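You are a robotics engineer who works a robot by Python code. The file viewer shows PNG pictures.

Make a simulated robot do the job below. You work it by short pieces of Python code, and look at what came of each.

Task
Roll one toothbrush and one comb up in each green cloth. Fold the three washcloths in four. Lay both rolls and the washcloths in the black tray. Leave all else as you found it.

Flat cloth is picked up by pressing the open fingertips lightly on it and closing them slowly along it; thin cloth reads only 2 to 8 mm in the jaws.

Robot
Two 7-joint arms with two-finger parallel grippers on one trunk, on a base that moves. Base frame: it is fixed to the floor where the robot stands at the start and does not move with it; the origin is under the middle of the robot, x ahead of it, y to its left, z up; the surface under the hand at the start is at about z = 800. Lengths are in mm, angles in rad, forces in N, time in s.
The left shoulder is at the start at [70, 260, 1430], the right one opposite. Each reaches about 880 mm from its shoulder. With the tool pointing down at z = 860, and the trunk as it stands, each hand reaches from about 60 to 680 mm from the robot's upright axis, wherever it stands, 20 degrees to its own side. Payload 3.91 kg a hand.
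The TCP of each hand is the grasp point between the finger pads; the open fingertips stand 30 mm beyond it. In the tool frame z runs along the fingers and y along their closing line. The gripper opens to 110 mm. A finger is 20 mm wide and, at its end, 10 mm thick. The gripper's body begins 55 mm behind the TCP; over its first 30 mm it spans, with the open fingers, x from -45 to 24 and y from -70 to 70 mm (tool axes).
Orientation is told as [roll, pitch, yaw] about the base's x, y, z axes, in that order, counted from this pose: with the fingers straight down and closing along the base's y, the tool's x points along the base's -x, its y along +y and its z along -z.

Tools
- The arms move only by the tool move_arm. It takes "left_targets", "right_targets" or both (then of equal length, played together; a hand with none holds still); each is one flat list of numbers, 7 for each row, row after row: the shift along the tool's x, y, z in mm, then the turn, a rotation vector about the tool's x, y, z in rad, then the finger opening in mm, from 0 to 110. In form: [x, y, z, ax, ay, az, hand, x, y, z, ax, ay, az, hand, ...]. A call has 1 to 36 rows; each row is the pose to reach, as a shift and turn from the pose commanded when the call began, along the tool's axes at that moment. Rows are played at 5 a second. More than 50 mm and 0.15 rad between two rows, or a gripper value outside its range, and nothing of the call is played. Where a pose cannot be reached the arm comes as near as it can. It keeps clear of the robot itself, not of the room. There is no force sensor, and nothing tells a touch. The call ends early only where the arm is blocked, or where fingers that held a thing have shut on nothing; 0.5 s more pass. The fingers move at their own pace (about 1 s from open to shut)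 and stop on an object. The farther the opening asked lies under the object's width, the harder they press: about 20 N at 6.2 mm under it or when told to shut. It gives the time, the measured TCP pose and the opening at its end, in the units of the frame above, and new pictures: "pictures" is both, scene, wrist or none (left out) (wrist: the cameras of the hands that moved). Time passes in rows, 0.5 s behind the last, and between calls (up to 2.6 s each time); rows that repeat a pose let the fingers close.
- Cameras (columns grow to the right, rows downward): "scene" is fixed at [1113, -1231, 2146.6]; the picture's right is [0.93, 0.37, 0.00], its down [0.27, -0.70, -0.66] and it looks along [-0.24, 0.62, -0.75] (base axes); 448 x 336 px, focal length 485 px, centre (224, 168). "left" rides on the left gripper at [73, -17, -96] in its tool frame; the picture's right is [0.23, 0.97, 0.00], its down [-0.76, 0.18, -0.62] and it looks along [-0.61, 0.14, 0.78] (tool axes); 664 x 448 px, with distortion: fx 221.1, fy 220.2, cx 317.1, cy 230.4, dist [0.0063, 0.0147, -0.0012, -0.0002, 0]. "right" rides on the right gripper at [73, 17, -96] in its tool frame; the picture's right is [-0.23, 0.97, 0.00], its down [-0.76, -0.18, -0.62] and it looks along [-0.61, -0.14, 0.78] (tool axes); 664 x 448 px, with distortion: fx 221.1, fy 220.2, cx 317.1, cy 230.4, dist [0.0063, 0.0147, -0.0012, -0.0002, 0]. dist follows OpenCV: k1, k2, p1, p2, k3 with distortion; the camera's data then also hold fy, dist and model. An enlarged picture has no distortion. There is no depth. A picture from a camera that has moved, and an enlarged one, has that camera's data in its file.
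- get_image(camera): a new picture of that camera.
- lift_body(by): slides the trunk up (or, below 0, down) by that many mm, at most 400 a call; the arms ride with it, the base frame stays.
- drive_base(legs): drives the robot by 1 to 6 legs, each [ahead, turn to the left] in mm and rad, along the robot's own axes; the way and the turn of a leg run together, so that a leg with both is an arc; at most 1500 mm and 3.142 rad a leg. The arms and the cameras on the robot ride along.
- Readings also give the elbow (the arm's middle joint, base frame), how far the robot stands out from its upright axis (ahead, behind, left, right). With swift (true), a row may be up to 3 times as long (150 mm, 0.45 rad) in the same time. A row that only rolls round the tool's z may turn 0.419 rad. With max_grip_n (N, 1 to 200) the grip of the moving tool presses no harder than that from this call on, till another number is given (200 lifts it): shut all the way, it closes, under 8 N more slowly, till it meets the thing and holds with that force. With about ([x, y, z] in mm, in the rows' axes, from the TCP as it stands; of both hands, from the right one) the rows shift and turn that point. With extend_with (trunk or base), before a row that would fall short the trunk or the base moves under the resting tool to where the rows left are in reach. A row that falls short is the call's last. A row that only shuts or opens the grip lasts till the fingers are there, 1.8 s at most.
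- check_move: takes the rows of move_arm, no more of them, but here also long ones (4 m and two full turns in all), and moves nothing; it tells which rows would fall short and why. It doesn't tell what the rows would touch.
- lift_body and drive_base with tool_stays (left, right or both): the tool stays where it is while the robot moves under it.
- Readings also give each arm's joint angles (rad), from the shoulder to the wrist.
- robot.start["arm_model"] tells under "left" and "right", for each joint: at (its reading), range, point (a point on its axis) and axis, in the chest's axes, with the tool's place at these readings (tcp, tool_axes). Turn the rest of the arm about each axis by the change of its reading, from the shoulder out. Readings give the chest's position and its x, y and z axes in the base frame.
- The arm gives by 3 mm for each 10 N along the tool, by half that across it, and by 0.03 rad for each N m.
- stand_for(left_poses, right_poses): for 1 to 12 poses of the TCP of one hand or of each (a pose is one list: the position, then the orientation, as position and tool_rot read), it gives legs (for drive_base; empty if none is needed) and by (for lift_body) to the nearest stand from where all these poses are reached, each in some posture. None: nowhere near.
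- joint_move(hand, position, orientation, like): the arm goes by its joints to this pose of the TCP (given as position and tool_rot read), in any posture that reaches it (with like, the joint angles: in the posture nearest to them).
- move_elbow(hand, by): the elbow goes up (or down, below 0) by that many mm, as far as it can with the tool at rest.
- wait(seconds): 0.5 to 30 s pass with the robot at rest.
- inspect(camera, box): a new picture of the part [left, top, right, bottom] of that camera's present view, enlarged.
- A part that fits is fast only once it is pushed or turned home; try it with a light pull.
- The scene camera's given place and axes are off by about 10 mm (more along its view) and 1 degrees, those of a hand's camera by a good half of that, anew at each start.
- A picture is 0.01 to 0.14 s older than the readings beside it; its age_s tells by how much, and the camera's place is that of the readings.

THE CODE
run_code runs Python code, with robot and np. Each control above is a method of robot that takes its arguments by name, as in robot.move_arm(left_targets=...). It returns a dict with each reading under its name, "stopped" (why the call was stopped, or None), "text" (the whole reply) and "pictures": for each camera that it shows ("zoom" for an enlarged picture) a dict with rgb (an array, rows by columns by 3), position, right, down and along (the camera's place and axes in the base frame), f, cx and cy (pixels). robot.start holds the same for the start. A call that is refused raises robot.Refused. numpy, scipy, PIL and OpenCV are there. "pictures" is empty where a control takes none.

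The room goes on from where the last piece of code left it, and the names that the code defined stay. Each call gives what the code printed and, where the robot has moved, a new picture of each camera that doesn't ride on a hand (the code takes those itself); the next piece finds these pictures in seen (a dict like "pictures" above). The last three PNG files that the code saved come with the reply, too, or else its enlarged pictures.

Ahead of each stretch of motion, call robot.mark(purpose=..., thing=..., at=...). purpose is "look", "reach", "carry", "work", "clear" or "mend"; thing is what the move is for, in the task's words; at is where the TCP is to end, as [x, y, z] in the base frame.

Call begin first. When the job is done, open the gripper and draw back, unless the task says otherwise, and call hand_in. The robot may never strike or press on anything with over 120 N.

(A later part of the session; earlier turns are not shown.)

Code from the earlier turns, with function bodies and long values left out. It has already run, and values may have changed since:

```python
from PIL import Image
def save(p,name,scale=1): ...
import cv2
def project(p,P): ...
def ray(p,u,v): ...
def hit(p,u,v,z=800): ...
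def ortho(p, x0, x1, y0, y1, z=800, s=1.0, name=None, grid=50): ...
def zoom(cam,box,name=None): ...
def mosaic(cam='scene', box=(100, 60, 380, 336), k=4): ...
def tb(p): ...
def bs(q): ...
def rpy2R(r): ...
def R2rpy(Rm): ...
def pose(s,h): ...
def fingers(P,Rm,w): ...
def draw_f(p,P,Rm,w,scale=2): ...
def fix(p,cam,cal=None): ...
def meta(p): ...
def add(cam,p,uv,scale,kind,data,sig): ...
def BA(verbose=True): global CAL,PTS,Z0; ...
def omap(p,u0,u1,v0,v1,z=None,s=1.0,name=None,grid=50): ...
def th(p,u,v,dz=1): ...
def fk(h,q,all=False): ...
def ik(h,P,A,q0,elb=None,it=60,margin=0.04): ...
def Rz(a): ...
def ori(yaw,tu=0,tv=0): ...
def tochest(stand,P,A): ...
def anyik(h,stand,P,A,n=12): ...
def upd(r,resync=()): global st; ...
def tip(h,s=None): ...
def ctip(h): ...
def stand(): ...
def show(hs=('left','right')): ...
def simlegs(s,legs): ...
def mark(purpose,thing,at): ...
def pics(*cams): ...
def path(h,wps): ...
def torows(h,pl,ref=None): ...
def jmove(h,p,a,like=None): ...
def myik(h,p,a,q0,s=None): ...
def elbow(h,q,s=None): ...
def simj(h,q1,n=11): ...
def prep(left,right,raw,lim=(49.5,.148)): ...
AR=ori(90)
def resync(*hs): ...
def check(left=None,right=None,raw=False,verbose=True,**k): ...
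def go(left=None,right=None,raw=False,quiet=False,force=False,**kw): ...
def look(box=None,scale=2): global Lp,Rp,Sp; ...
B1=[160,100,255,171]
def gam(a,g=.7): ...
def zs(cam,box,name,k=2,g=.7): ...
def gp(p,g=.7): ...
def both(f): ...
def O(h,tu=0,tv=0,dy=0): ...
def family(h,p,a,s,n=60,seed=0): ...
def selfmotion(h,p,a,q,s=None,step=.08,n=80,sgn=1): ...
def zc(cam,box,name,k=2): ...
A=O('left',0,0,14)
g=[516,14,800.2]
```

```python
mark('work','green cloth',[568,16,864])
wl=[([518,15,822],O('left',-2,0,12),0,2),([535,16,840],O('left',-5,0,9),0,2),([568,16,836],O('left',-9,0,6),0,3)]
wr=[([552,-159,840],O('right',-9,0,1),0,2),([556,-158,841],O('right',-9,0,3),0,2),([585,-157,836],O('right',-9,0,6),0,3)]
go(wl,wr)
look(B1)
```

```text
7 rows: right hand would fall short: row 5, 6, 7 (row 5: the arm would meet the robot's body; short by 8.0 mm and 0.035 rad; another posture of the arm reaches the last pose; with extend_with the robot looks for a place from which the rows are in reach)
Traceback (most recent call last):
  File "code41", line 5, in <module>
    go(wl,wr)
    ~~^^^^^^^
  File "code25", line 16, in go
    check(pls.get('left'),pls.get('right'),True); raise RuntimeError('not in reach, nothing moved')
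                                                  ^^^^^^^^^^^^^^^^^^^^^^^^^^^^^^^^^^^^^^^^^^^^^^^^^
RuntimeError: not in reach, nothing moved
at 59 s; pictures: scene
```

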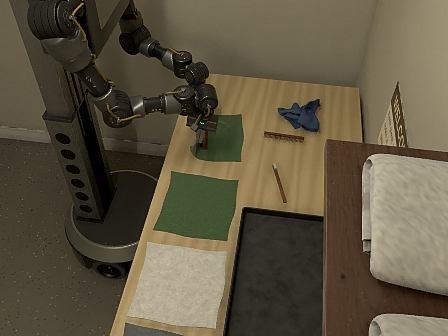

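```python
wl=[([518,15,822],O('left',-2,0,12),0,2),([535,16,840],O('left',-4,0,9),0,2),([568,16,836],O('left',-5,0,6),0,3)]
wr=[([552,-159,840],O('right',-7,0,1),0,2),([556,-158,841],O('right',-5,0,2),0,2),([585,-157,836],O('right',-4,0,3),0,3)]
go(wl,wr)
look(B1)
```

```text
left tip [568.4  16.  836.8] err [ 0.4 -0.   0.8] rot err [ 0.2 -0.3 -0.1] w 2.1 q [ 0.17 -0.11 -0.25  1.44 -0.31 -1.72 -0.87] elb [ 299.  124. 1065.]
right tip [ 583.7 -156.9  836.4] err [-1.3  0.1  0.4] rot err [-0.   0.2  0. ] w 2.1 q [ 0.24 -0.14 -0.43  1.33  0.09 -1.68 -1.28] elb [ 315. -280. 1075.]
t 61.0 stand [ 131.3  -81.8   -1.2 1429.9]
wall s 9.0
at 61 s; pictures: scene, a.png, b.png, c.png
```

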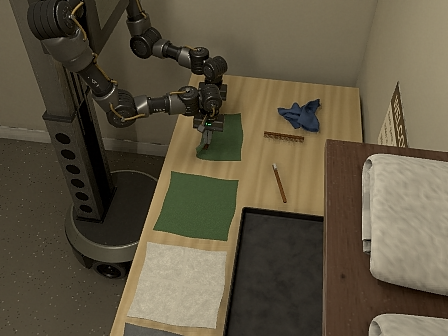

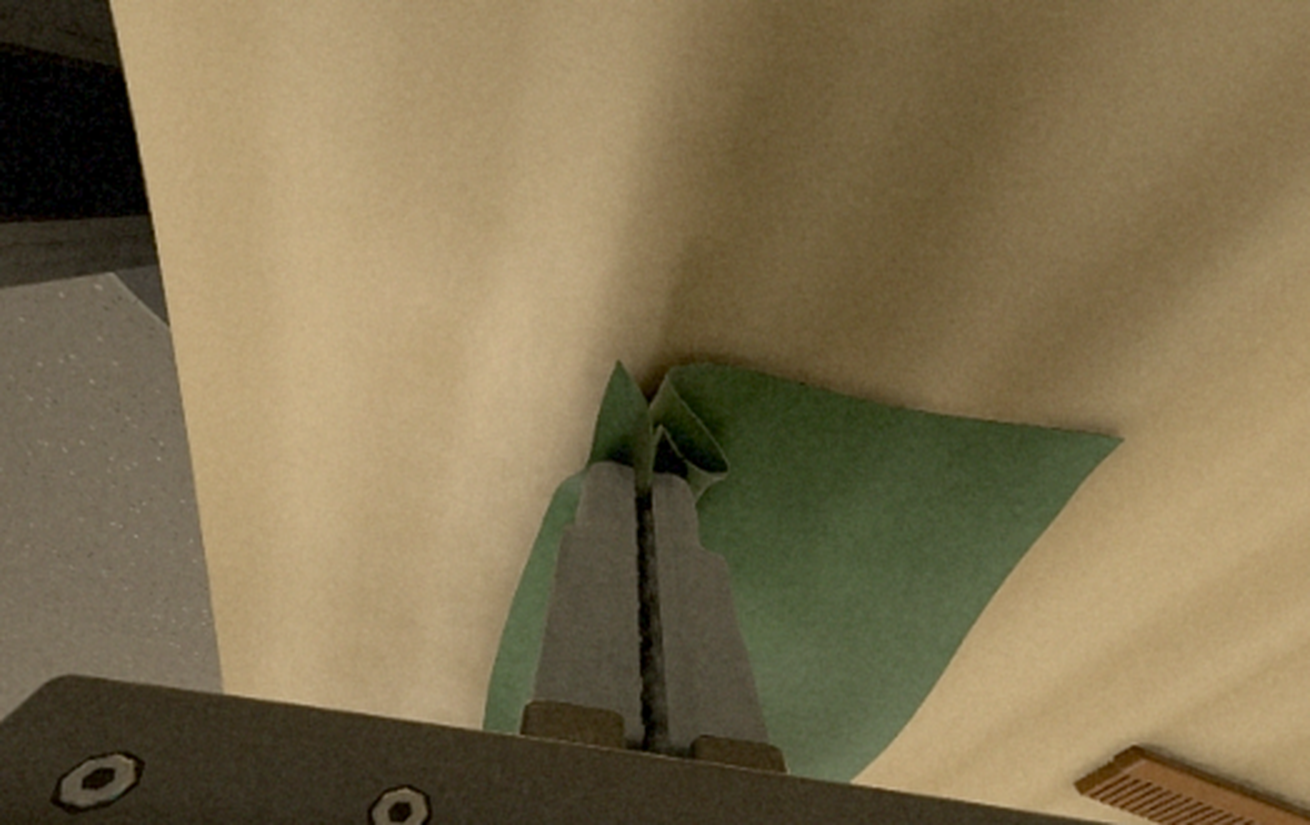

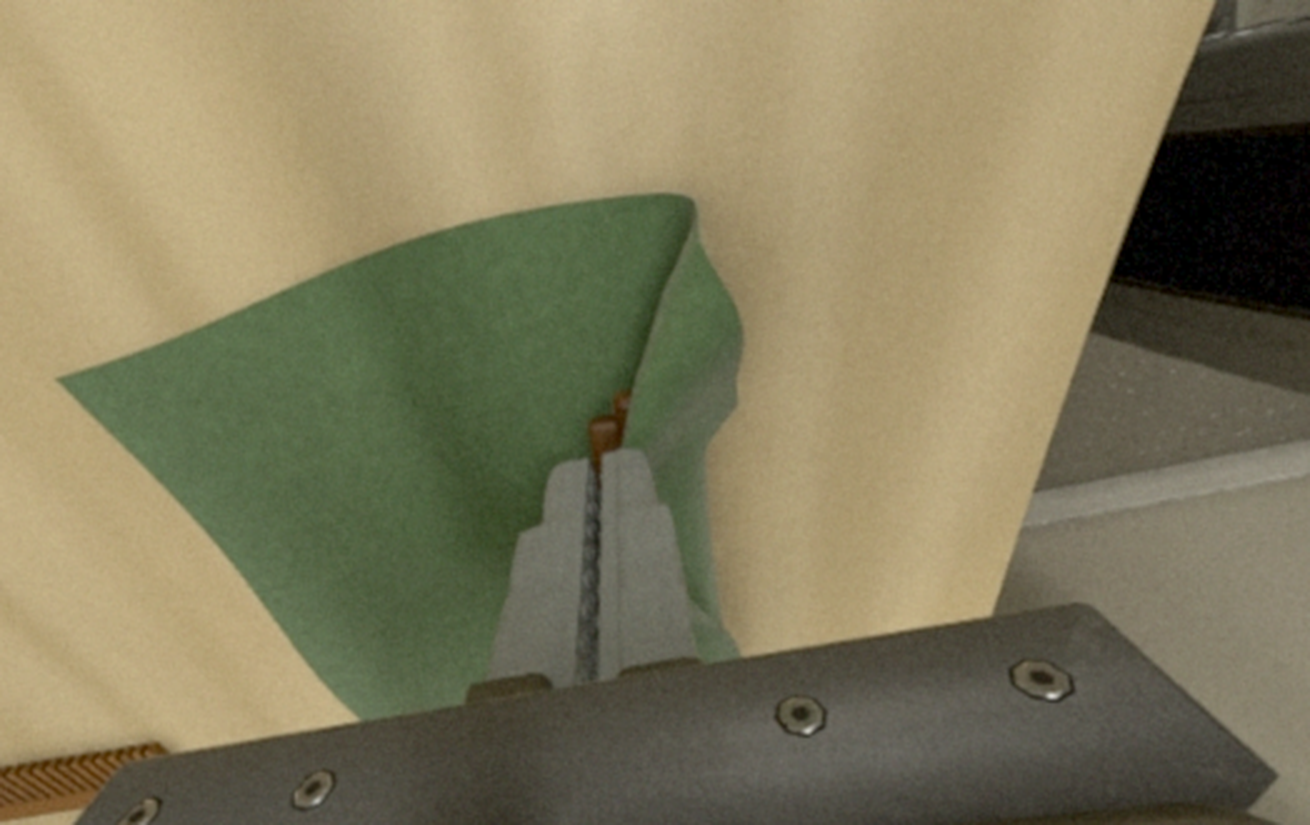

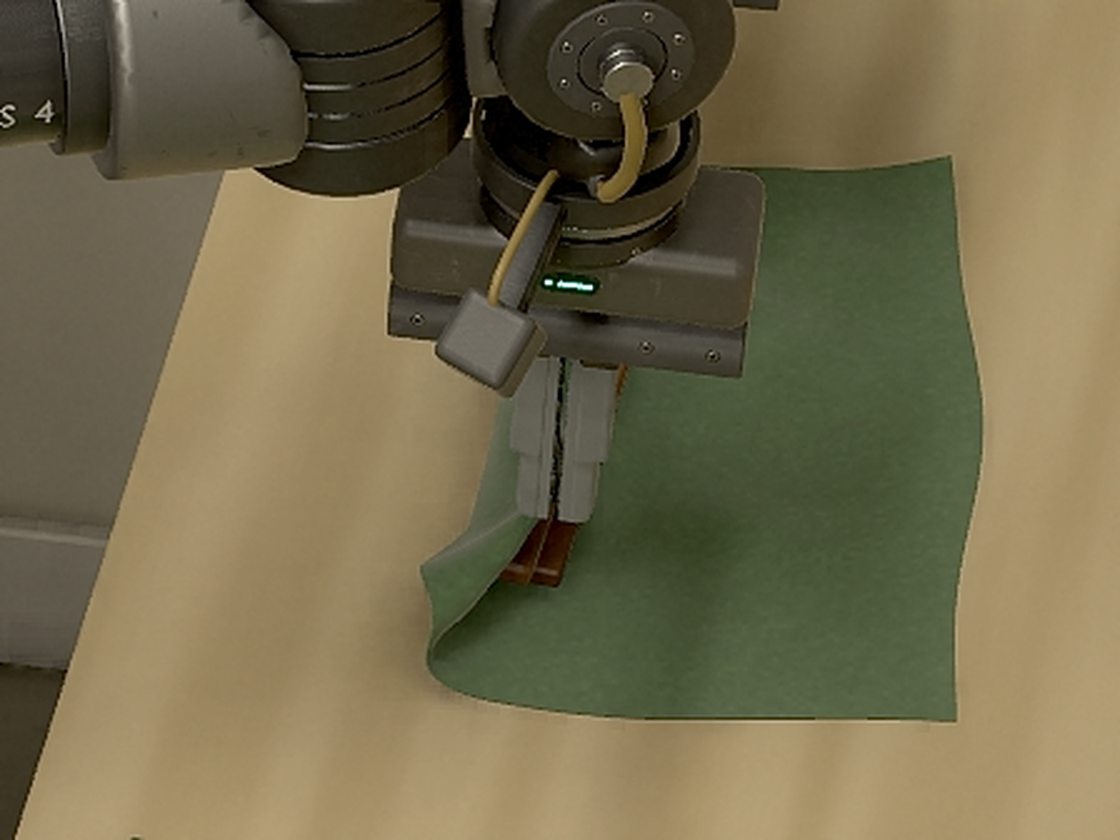

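```python
zs('left',[270,125,400,235],'a.png',2,.55); zs('right',[270,60,400,290],'b.png',2,.65); zs('scene',[186,130,222,162],'c.png',2.5);
```

```text
at 61 s; pictures: a.png, b.png, c.png
```

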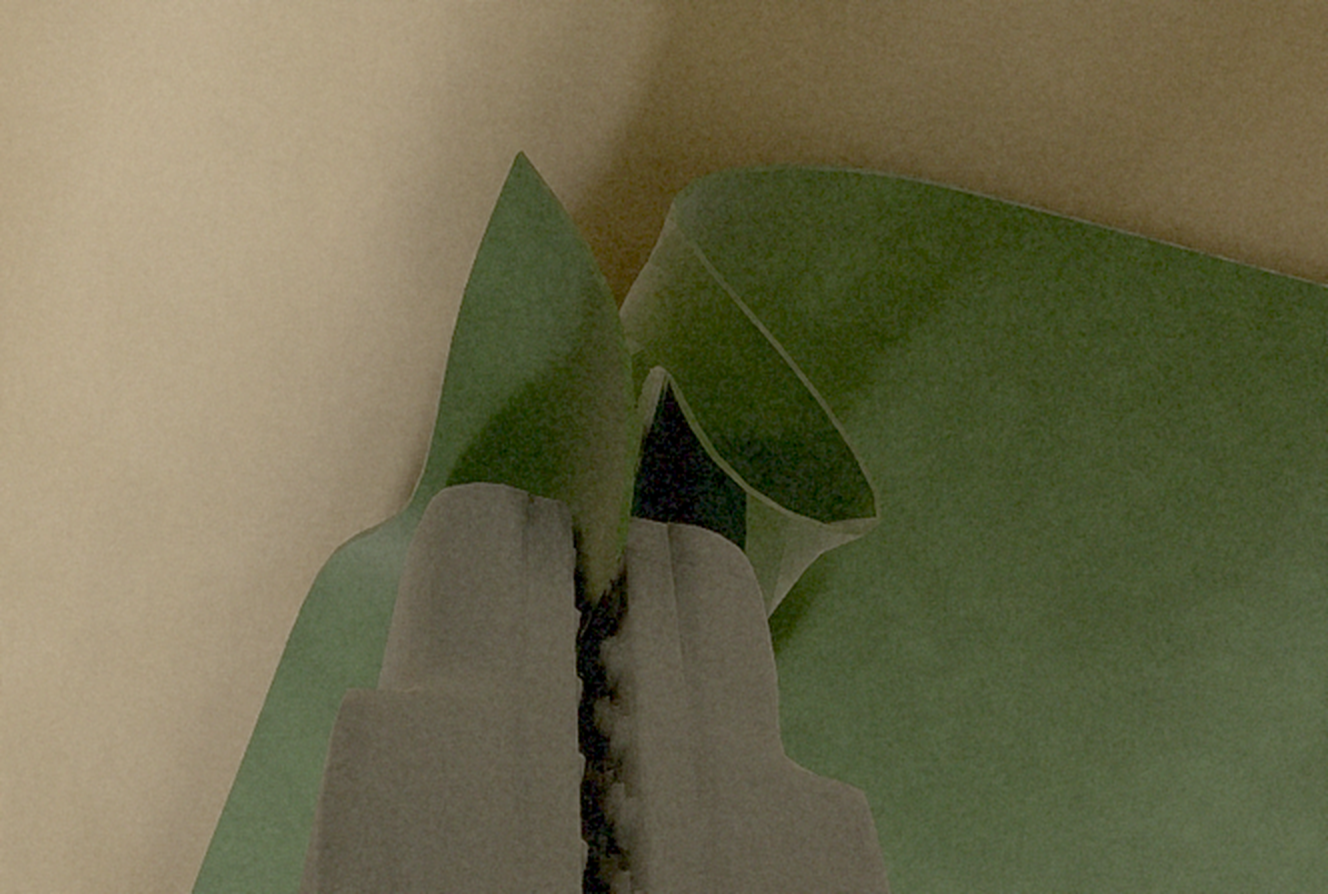

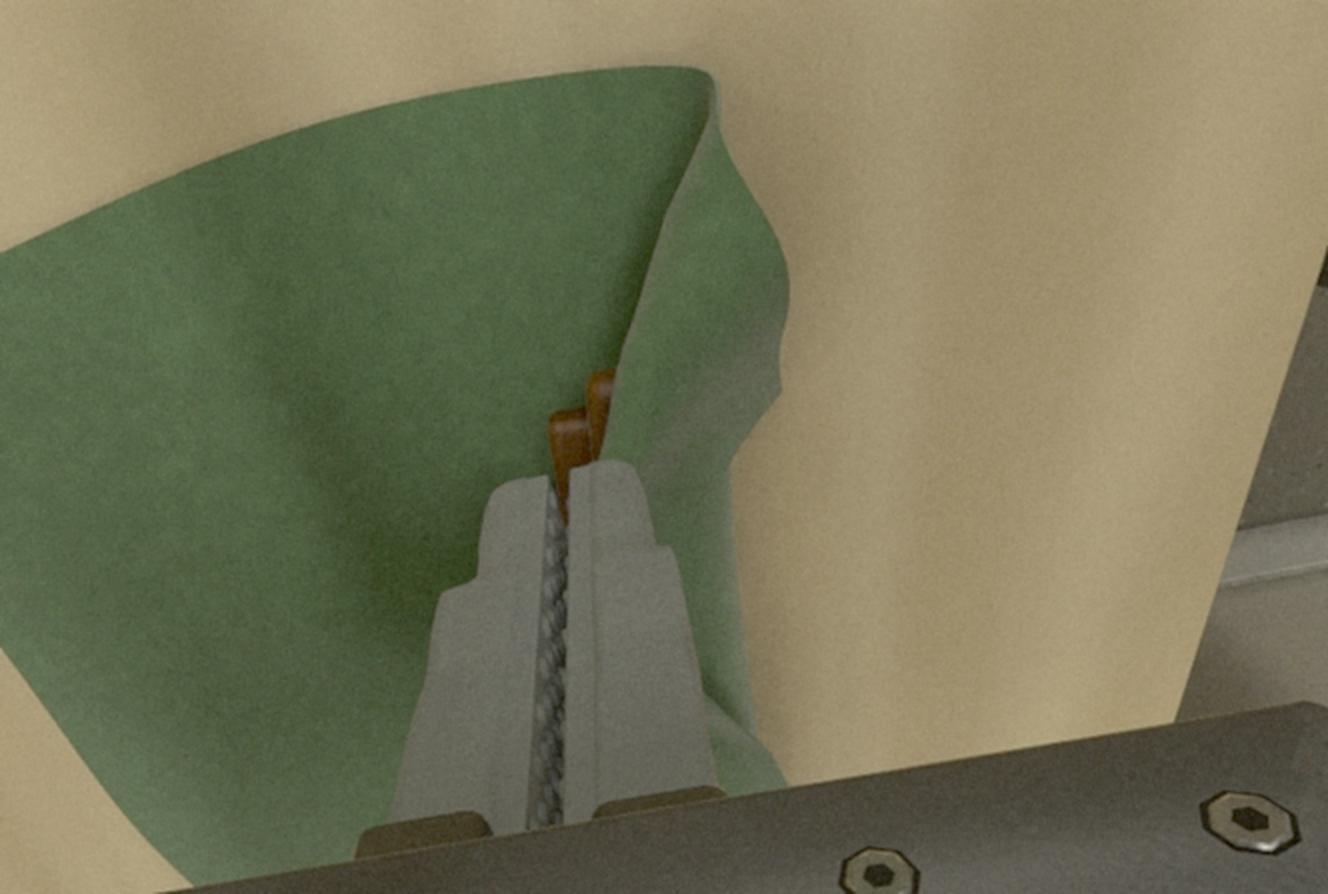

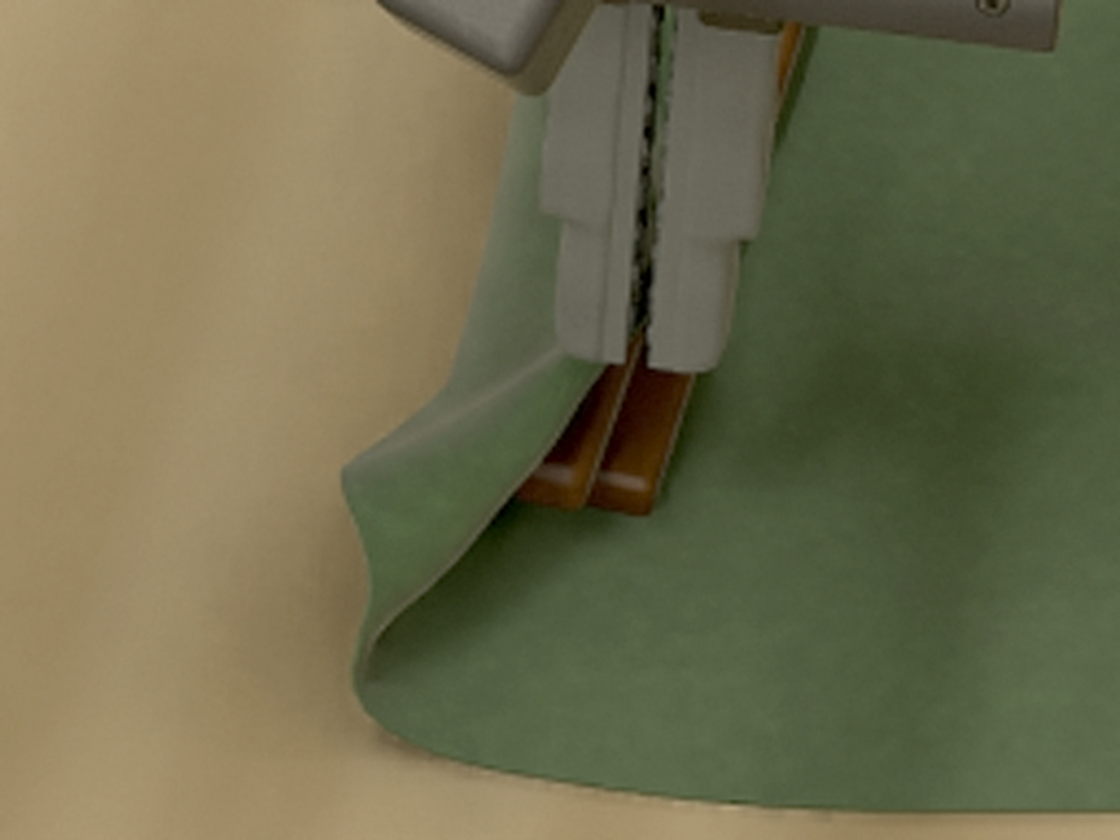

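```python
mark('work','green cloth',[600,18,848])
wl=[([588,17,832],O('left',-5,0,3),0,2),([602,18,818],O('left',-5,0,0),0,3)]
wr=[([596,-157,832],O('right',-5,0,2),0,2),([605,-157,819],O('right',-5,0,0),0,3)]
go(wl,wr)
look(B1)
```

```text
5 rows: right hand would fall short: row 1, 2, 3, 4, 5 (row 1: the arm would meet the robot's body; short by 5.0 mm and 0.017 rad; another posture of the arm reaches the last pose; with extend_with the robot looks for a place from which the rows are in reach)
Traceback (most recent call last):
  File "code44", line 5, in <module>
    go(wl,wr)
    ~~^^^^^^^
  File "code25", line 16, in go
    check(pls.get('left'),pls.get('right'),True); raise RuntimeError('not in reach, nothing moved')
                                                  ^^^^^^^^^^^^^^^^^^^^^^^^^^^^^^^^^^^^^^^^^^^^^^^^^
RuntimeError: not in reach, nothing moved
at 61 s; pictures: scene
```

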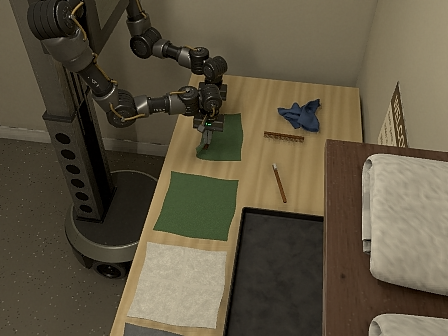

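```python
for tu,tv in ((0,0),(5,0),(0,8),(-5,10),(-10,15)):
    wl=[([588,17,832],O('left',-5,0,3),0,2),([602,18,818],O('left',-5,0,0),0,3)]
    wr=[([596,-157,832],O('right',tu,tv*.7,2),0,2),([605,-157,819],O('right',tu,tv,0),0,3)]
    print(tu,tv,end=' '); check(wl,wr)
```

```text
0 0 5 rows: every row is in reach
5 0 5 rows: every row is in reach
0 8 5 rows: every row is in reach
-5 10 5 rows: right hand would fall short: row 1, 2, 3, 4, 5 (row 1: the arm would meet the robot's body; short by 7.0 mm and 0.07 rad; another posture of the arm reaches the last pose; with extend_with the robot looks for a place from which the rows are in reach)
-10 15 5 rows: right hand would fall short: row 1, 2, 3, 4, 5 (row 1: the arm would meet the robot's body; short by 9.0 mm and 0.122 rad; another posture of the arm reaches the last pose; with extend_with the robot looks for a place from which the rows are in reach)
at 61 s; pictures: scene
```

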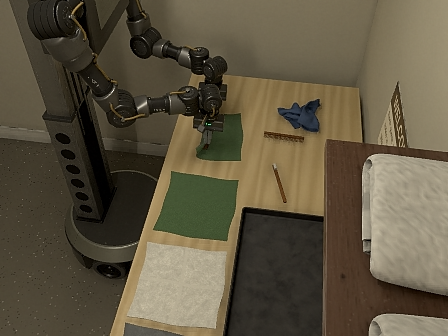

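```python
wr=[([596,-157,832],O('right',0,0,2),0,2),([605,-157,819],O('right',0,0,0),0,3)]
go(wl,wr)
look(B1)
```

```text
left tip [602.3  17.8 818.1] err [ 0.3 -0.2  0.1] rot err [-0.1 -0.2  0.1] w 2.1 q [ 0.27 -0.11 -0.23  1.25 -0.35 -1.62 -0.95] elb [ 335.  126. 1076.]
right tip [ 603.9 -156.8  819. ] err [-1.1  0.2  0. ] rot err [ 0.   0.1 -0. ] w 2.1 q [ 0.26 -0.13 -0.45  1.25  0.11 -1.55 -1.24] elb [ 322. -282. 1077.]
t 62.5 stand [ 131.7  -81.7   -1.2 1429.9]
wall s 7.3
at 63 s; pictures: scene, a.png, b.png, c.png
```

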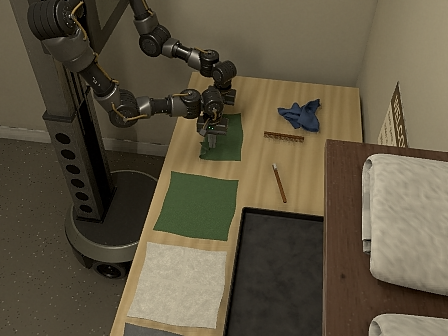

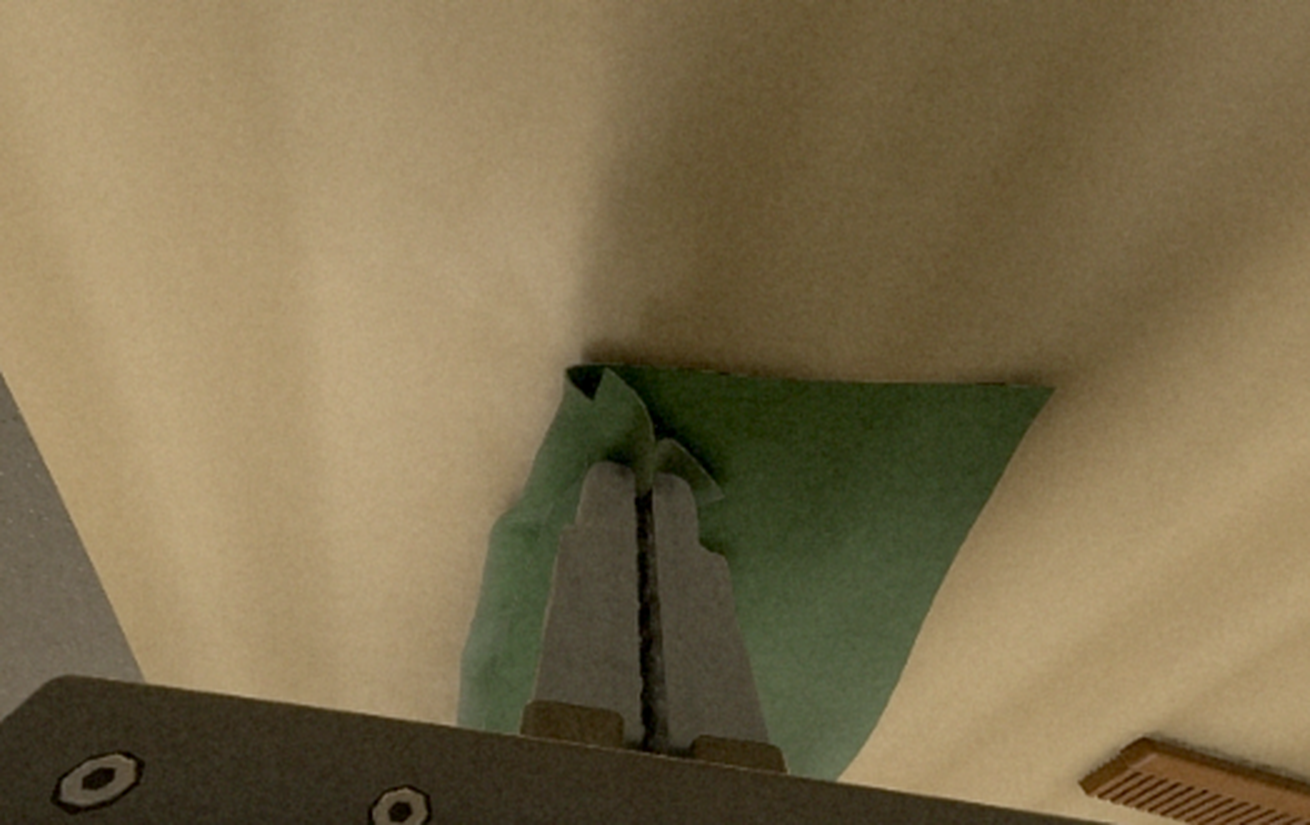

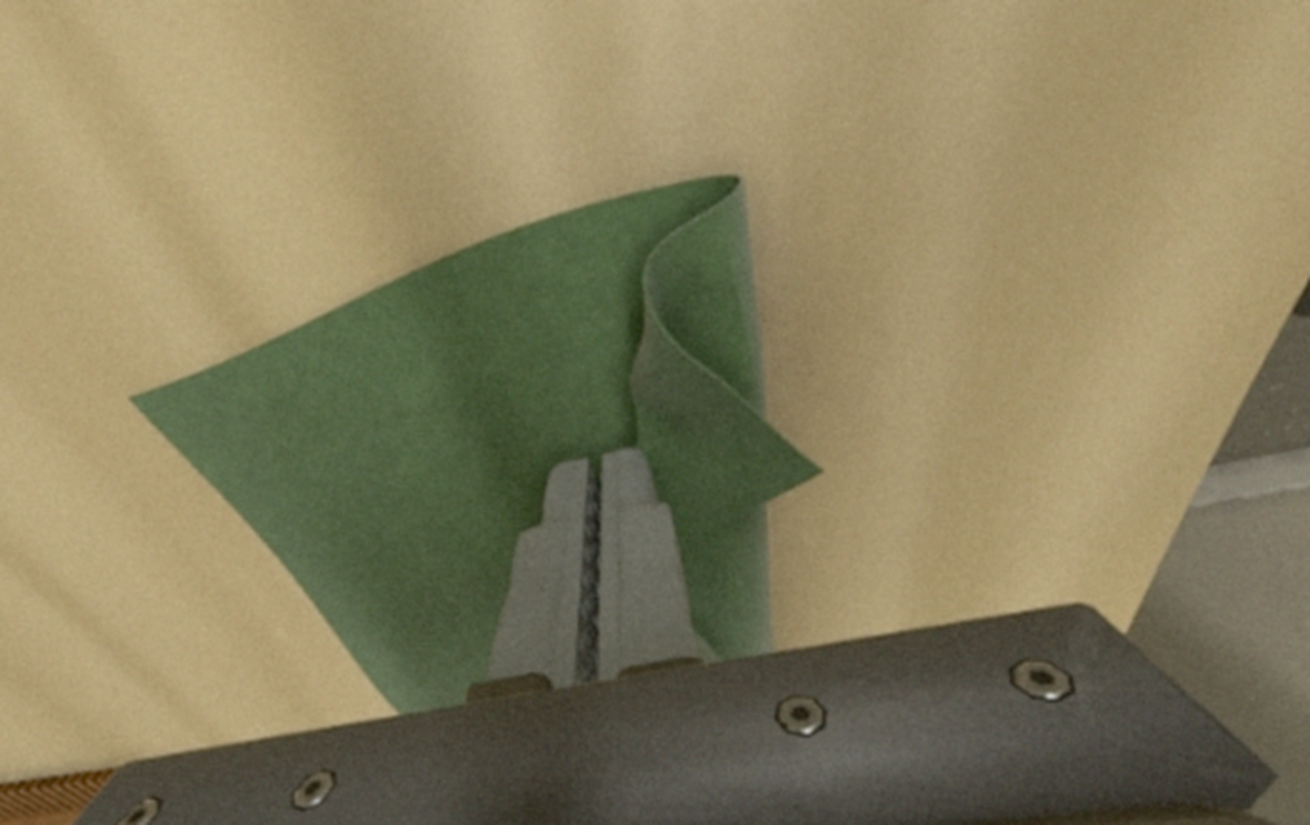

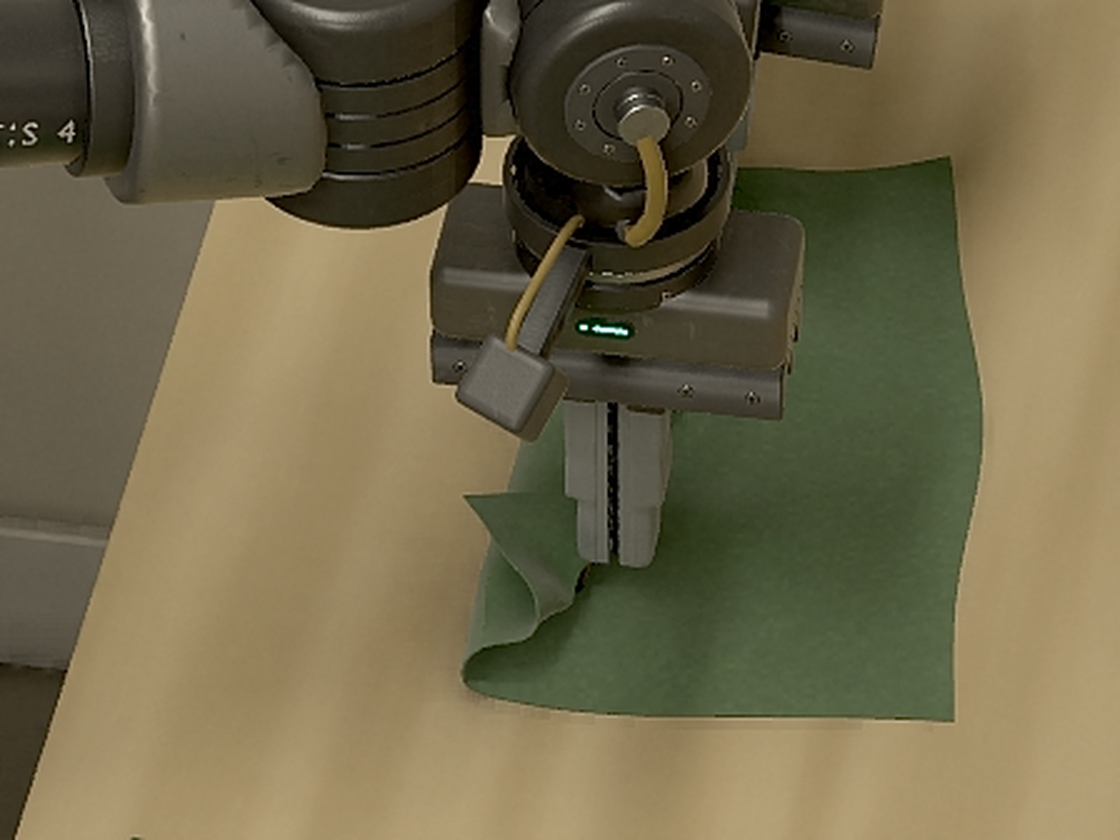

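```python
mark('clear','green cloth',[600,-150,885])
go(right=[([606,-157,819],AR,12,1),([610,-157,821],AR,16,1),([612,-155,845],O('right',3),30,2),([590,-145,858],O('right',3),56,2)])
look(B1)
```

```text
right tip [ 588.6 -145.4  858.6] err [-1.4 -0.4  0.6] rot err [-0.1  0.   0.1] w 55.9 q [ 0.22 -0.09 -0.55  1.46  0.14 -1.66 -1.17] elb [ 306. -295. 1070.]
t 64.7 stand [ 131.3  -82.    -1.2 1429.9]
wall s 9.2
at 65 s; pictures: scene, a.png, b.png, c.png
```

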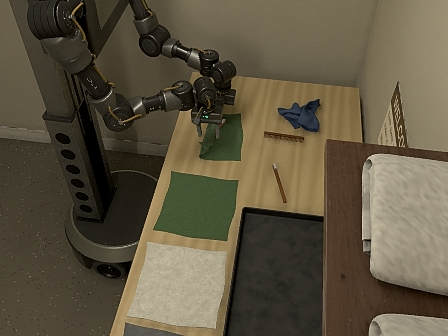

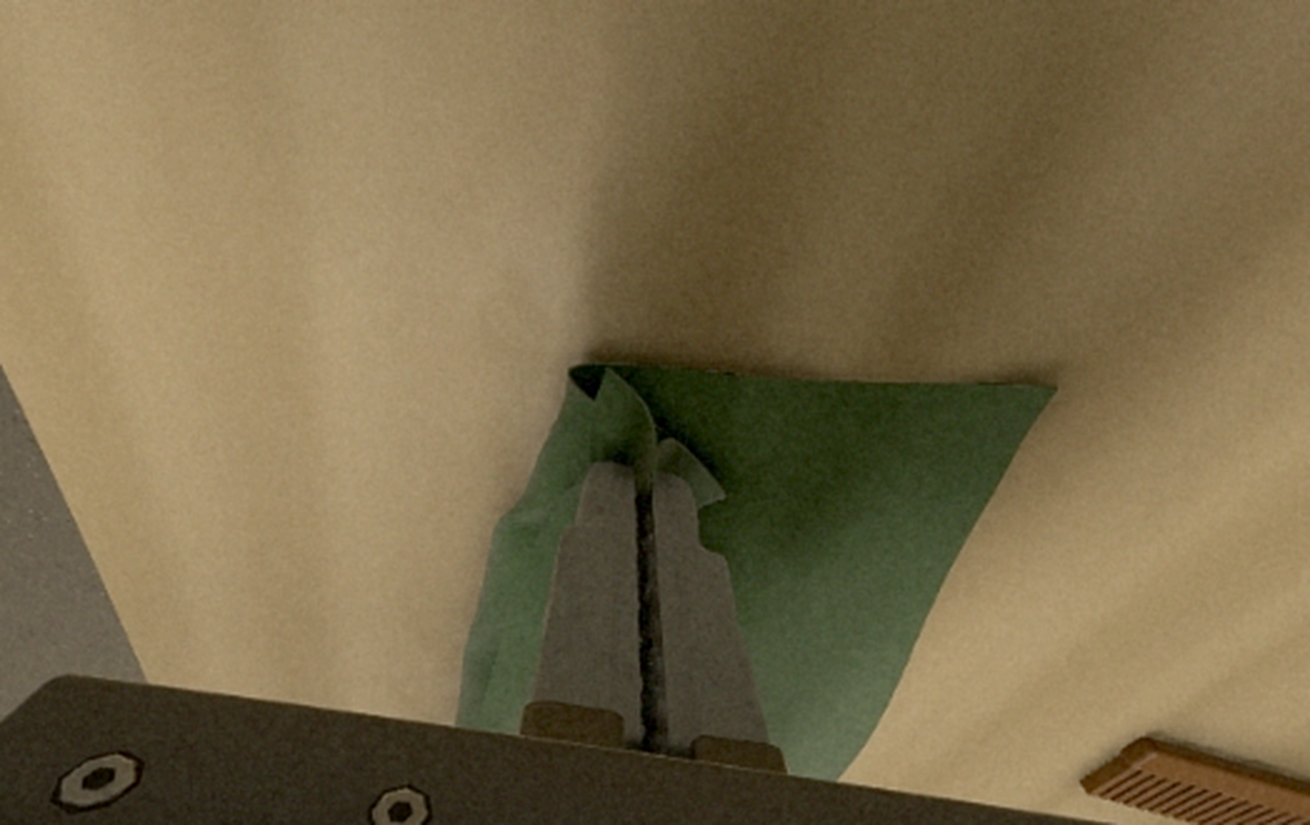

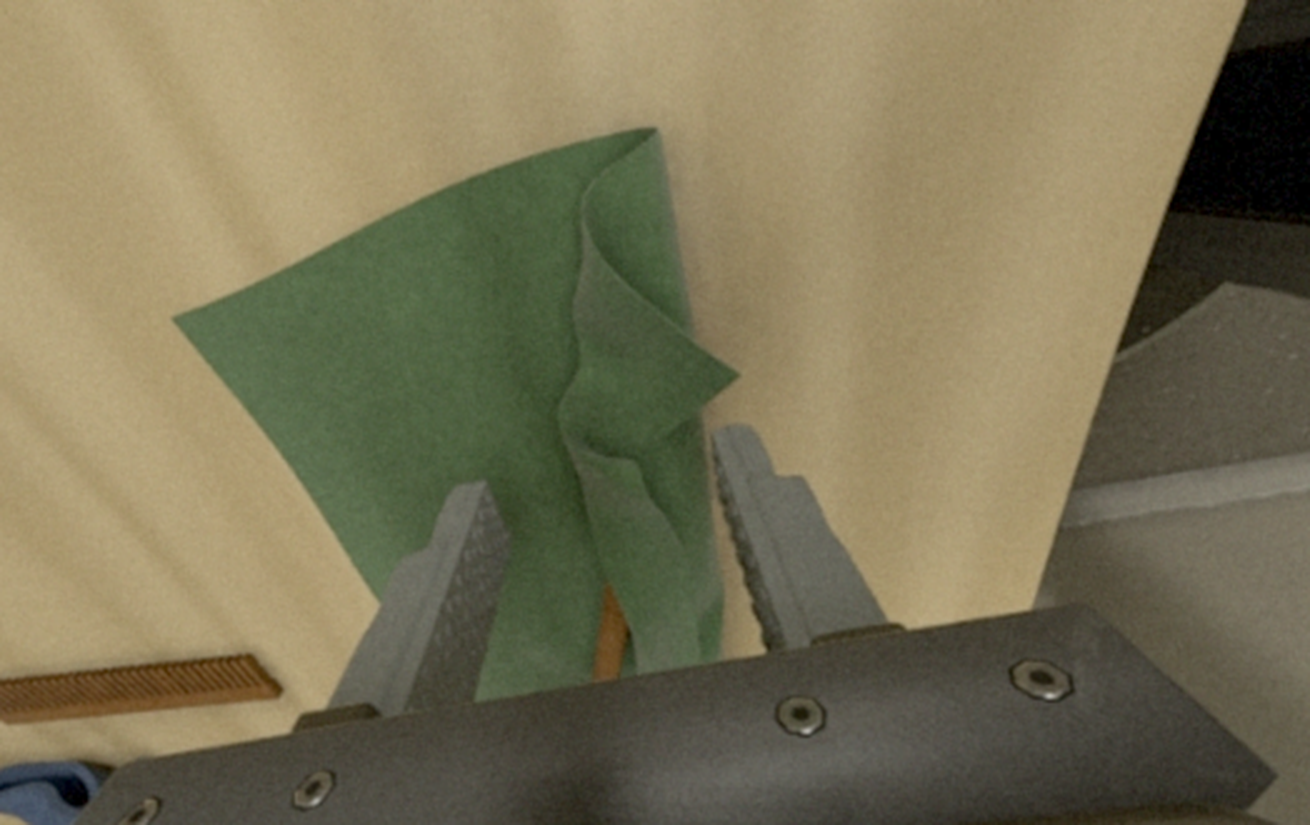

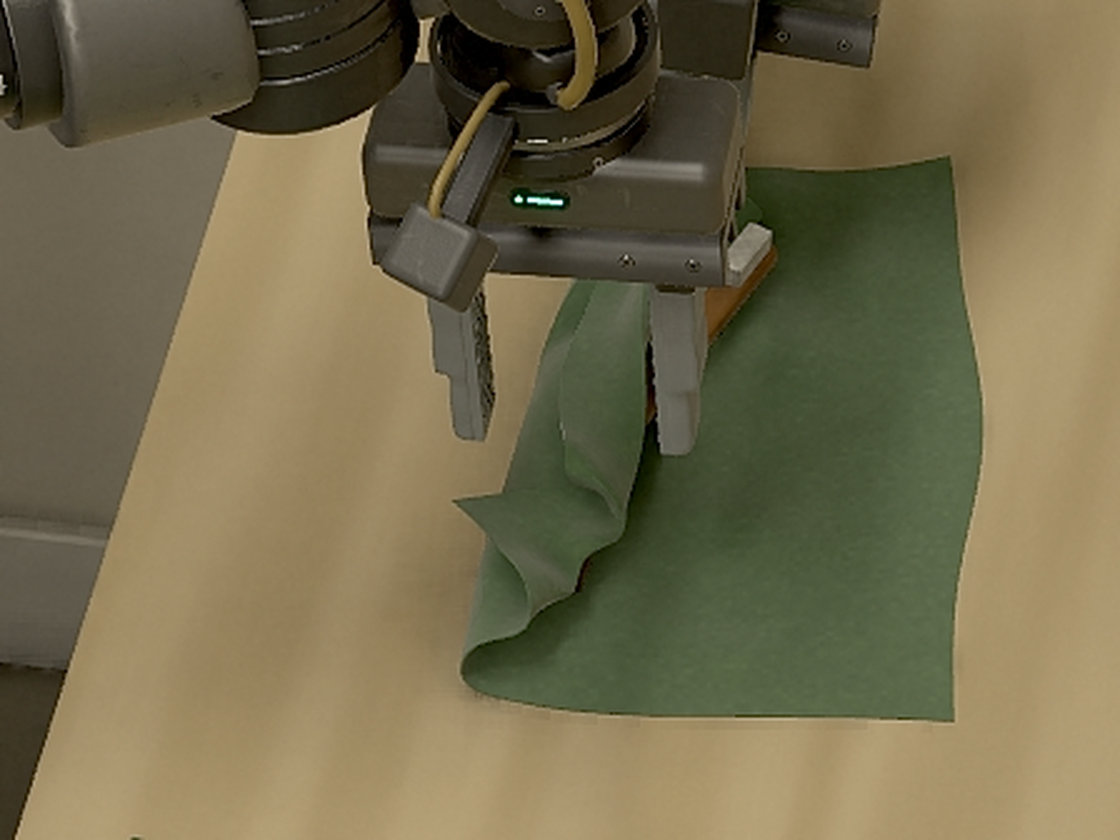

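```python
zr=zoom('right',[130,30,430,300])
omap(gp(fix(zr,'right')),520,740,-240,80,z=812,s=4,name='a.png',grid=10)
omap(gp(fix(Sp,'scene')),520,740,-240,80,z=812,s=4,name='b.png',grid=10)
zs('left',[250,125,420,300],'c.png',2,.55);
```

```text
at 65 s; pictures: a.png, b.png, c.png
```

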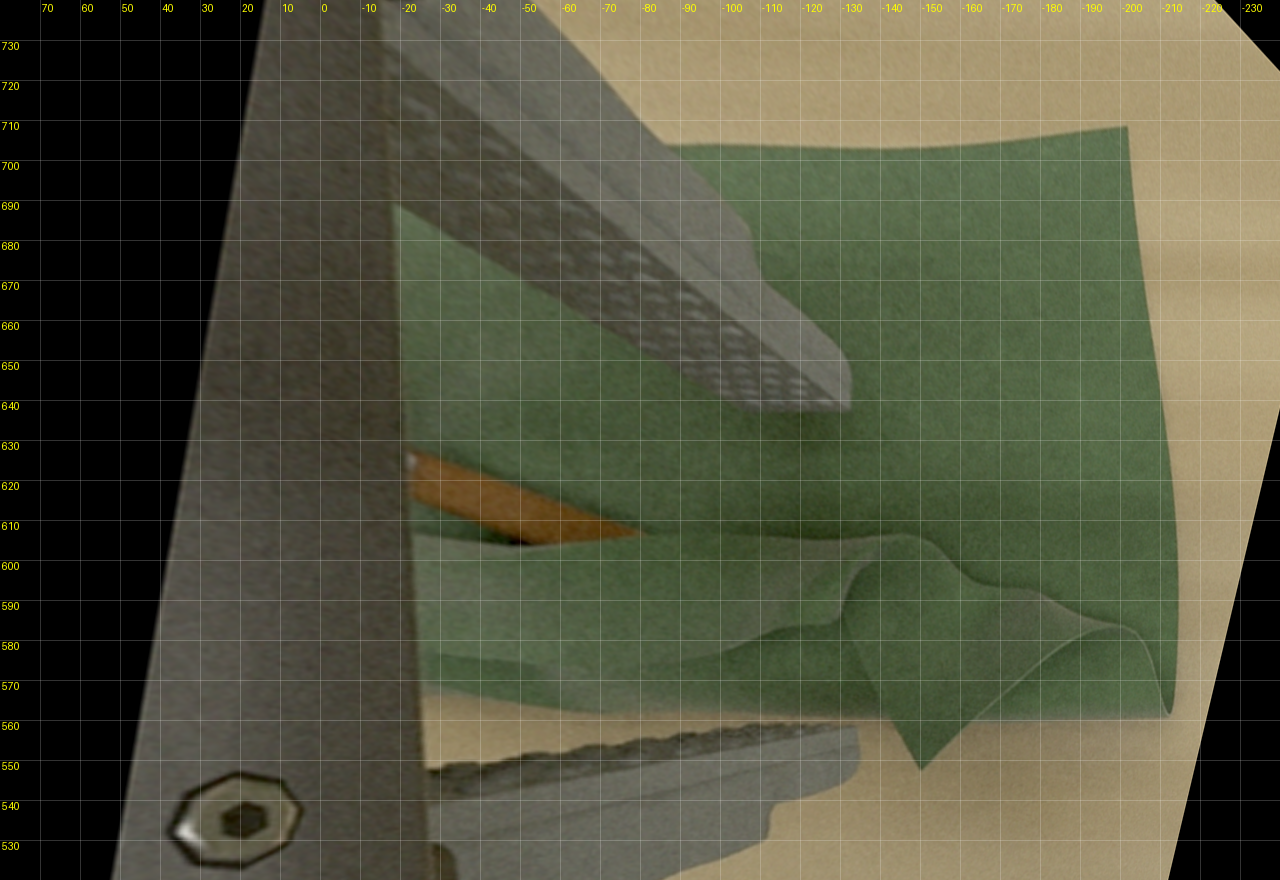

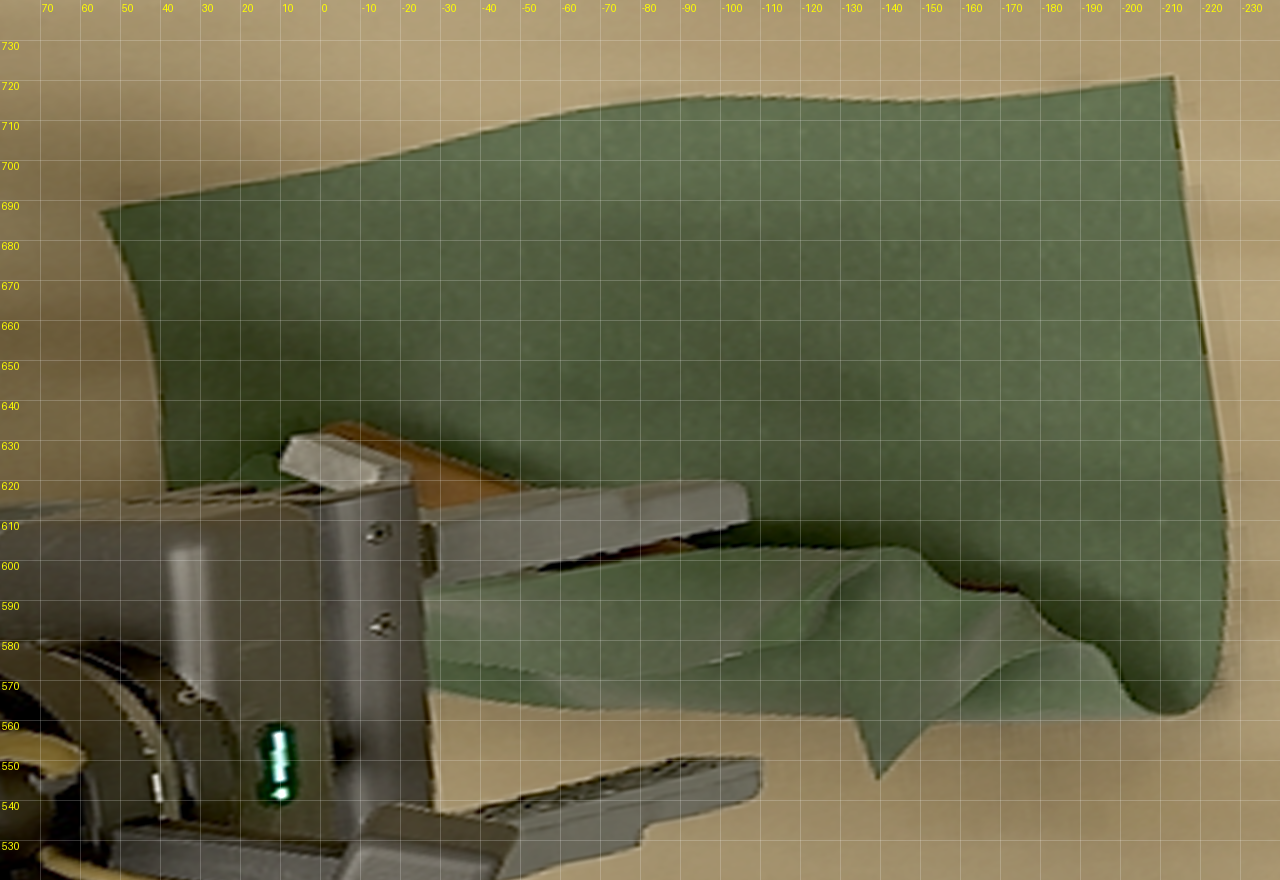

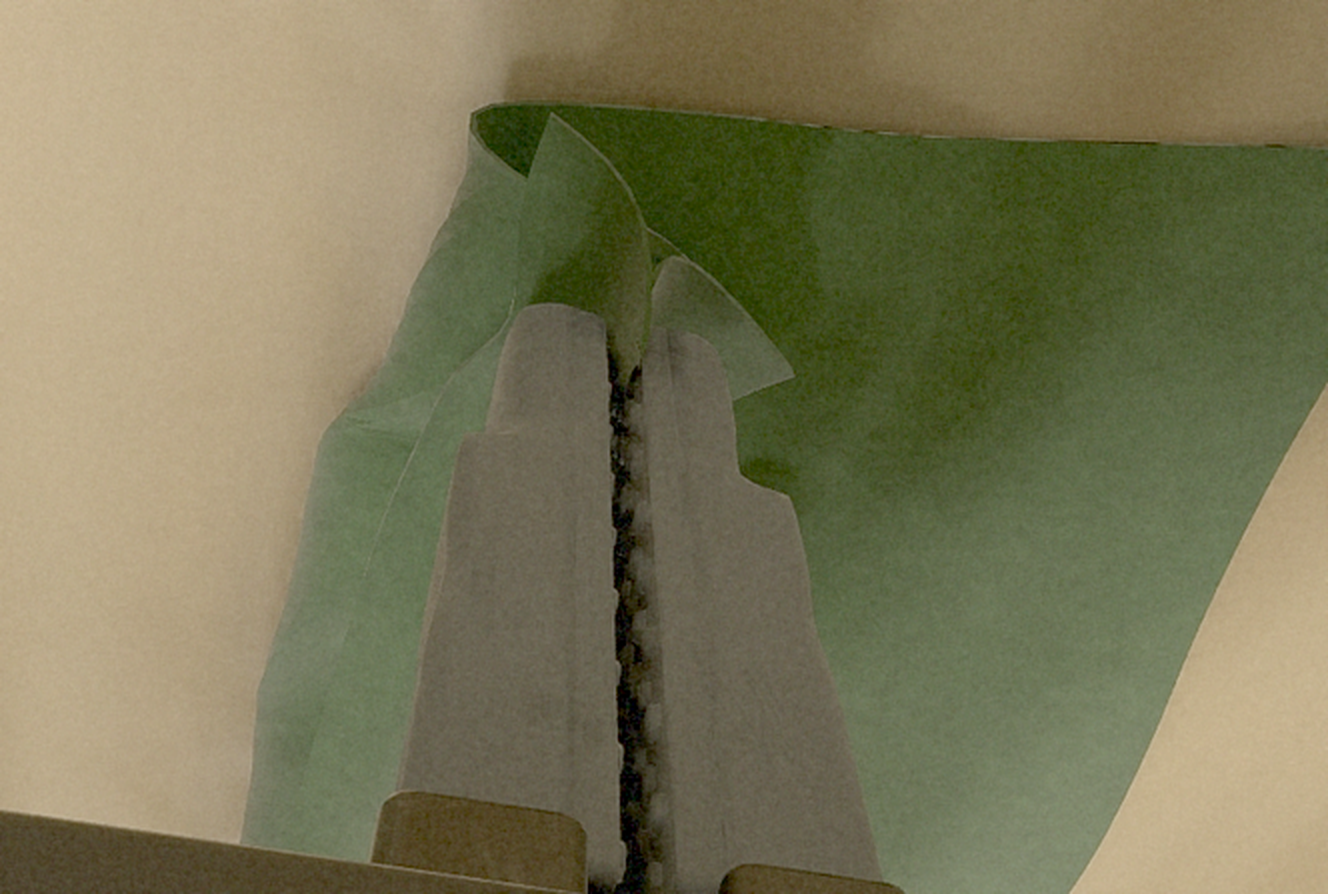

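```python
mark('mend','toothbrush',[612,-60,885])
wl=[([592,19,835],O('left',-3,-8),0,2),([562,22,848],O('left',0,-24),0,3)]
wr=[([600,-125,860],O('right',4,5,-6),45,2),([612,-85,856],O('right',4,16,-18),30,3)]
check(wl,wr)
```

```text
5 rows: left hand would fall short: row 3, 4, 5 (row 3: the arm would meet the robot's body; short by 8.0 mm and 0.07 rad; another posture of the arm reaches the last pose; with extend_with the robot looks for a place from which the rows are in reach)
at 65 s; pictures: scene
```

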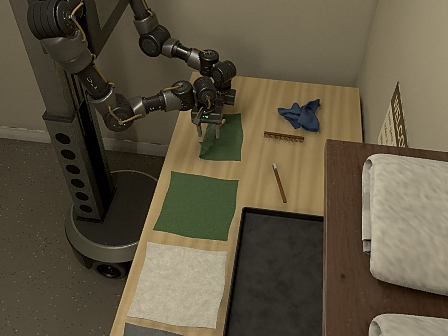

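```python
for ltu,ltv,rtv in ((0,0,20),(15,-10,20),(25,-15,15),(20,0,20),(15,-10,10)):
    wl=[([592,19,835],O('left',ltu*.3,ltv*.3),0,2),([562,22,848],O('left',ltu,ltv),0,3),([562,22,848],O('left',ltu,ltv),0,3),([562,22,848],O('left',ltu,ltv),0,3)]
    wr=[([600,-125,860],O('right',4,rtv*.3,-6),45,2),([612,-85,856],O('right',5,rtv,-18),30,3),([611,-52,806],O('right',5,rtv,-18),30,3),([580,-50,815],O('right',0,rtv,0),30,3)]
    print(ltu,ltv,rtv,end=' ');check(wl,wr)
```

```text
0 0 20 12 rows: every row is in reach
15 -10 20 12 rows: every row is in reach
25 -15 15 12 rows: every row is in reach
20 0 20 12 rows: every row is in reach
15 -10 10 12 rows: every row is in reach
at 65 s; pictures: scene
```

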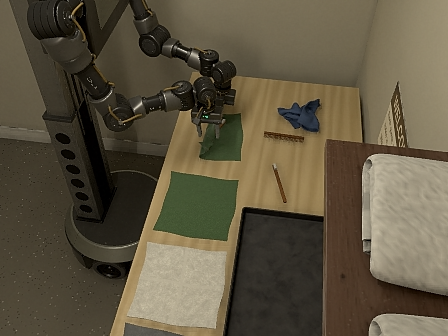

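```python
wl=[([592,19,835],O('left',4,-3),0,2),([560,22,846],O('left',15,-10),0,3)]
wr=[([600,-125,860],O('right',3,3,-6),45,2),([612,-70,852],O('right',3,10,-18),28,3)]
go(wl,wr)
look(B1)
```

```text
5 rows: right hand would fall short: row 2, 3, 4, 5 (row 2: the arm would meet the robot's body; short by 4.0 mm and 0.017 rad; another posture of the arm reaches the last pose; with extend_with the robot looks for a place from which the rows are in reach)
Traceback (most recent call last):
  File "code51", line 4, in <module>
    go(wl,wr)
    ~~^^^^^^^
  File "code25", line 16, in go
    check(pls.get('left'),pls.get('right'),True); raise RuntimeError('not in reach, nothing moved')
                                                  ^^^^^^^^^^^^^^^^^^^^^^^^^^^^^^^^^^^^^^^^^^^^^^^^^
RuntimeError: not in reach, nothing moved
at 65 s; pictures: scene
```

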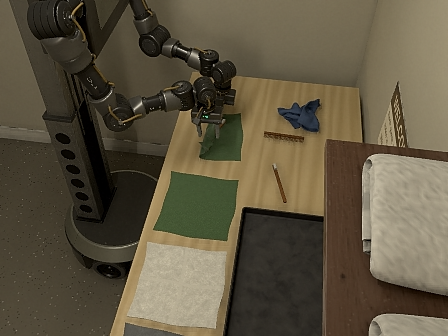

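```python
wr=[([600,-125,858],O('right',5,5,-6),45,2),([612,-72,850],O('right',6,15,-18),28,3)]
go(wl,wr)
look(B1)
```

```text
left tip [560.6  22.2 846.8] err [0.6 0.2 0.8] rot err [ 0.1 -0.1 -0.3] w 2.1 q [-0.06 -0.03 -0.23  1.74 -0.33 -1.38 -1.  ] elb [ 212.  160. 1051.]
right tip [611.4 -72.  849.8] err [-0.6 -0.  -0.2] rot err [-0.1  0.1 -0.1] w 27.8 q [ 0.32 -0.14 -0.35  1.24 -0.85 -1.32 -0.05] elb [ 342. -282. 1085.]
t 67.5 stand [ 131.5  -81.5   -1.2 1429.7]
wall s 13.9
at 68 s; pictures: scene, a.png, b.png, c.png
```

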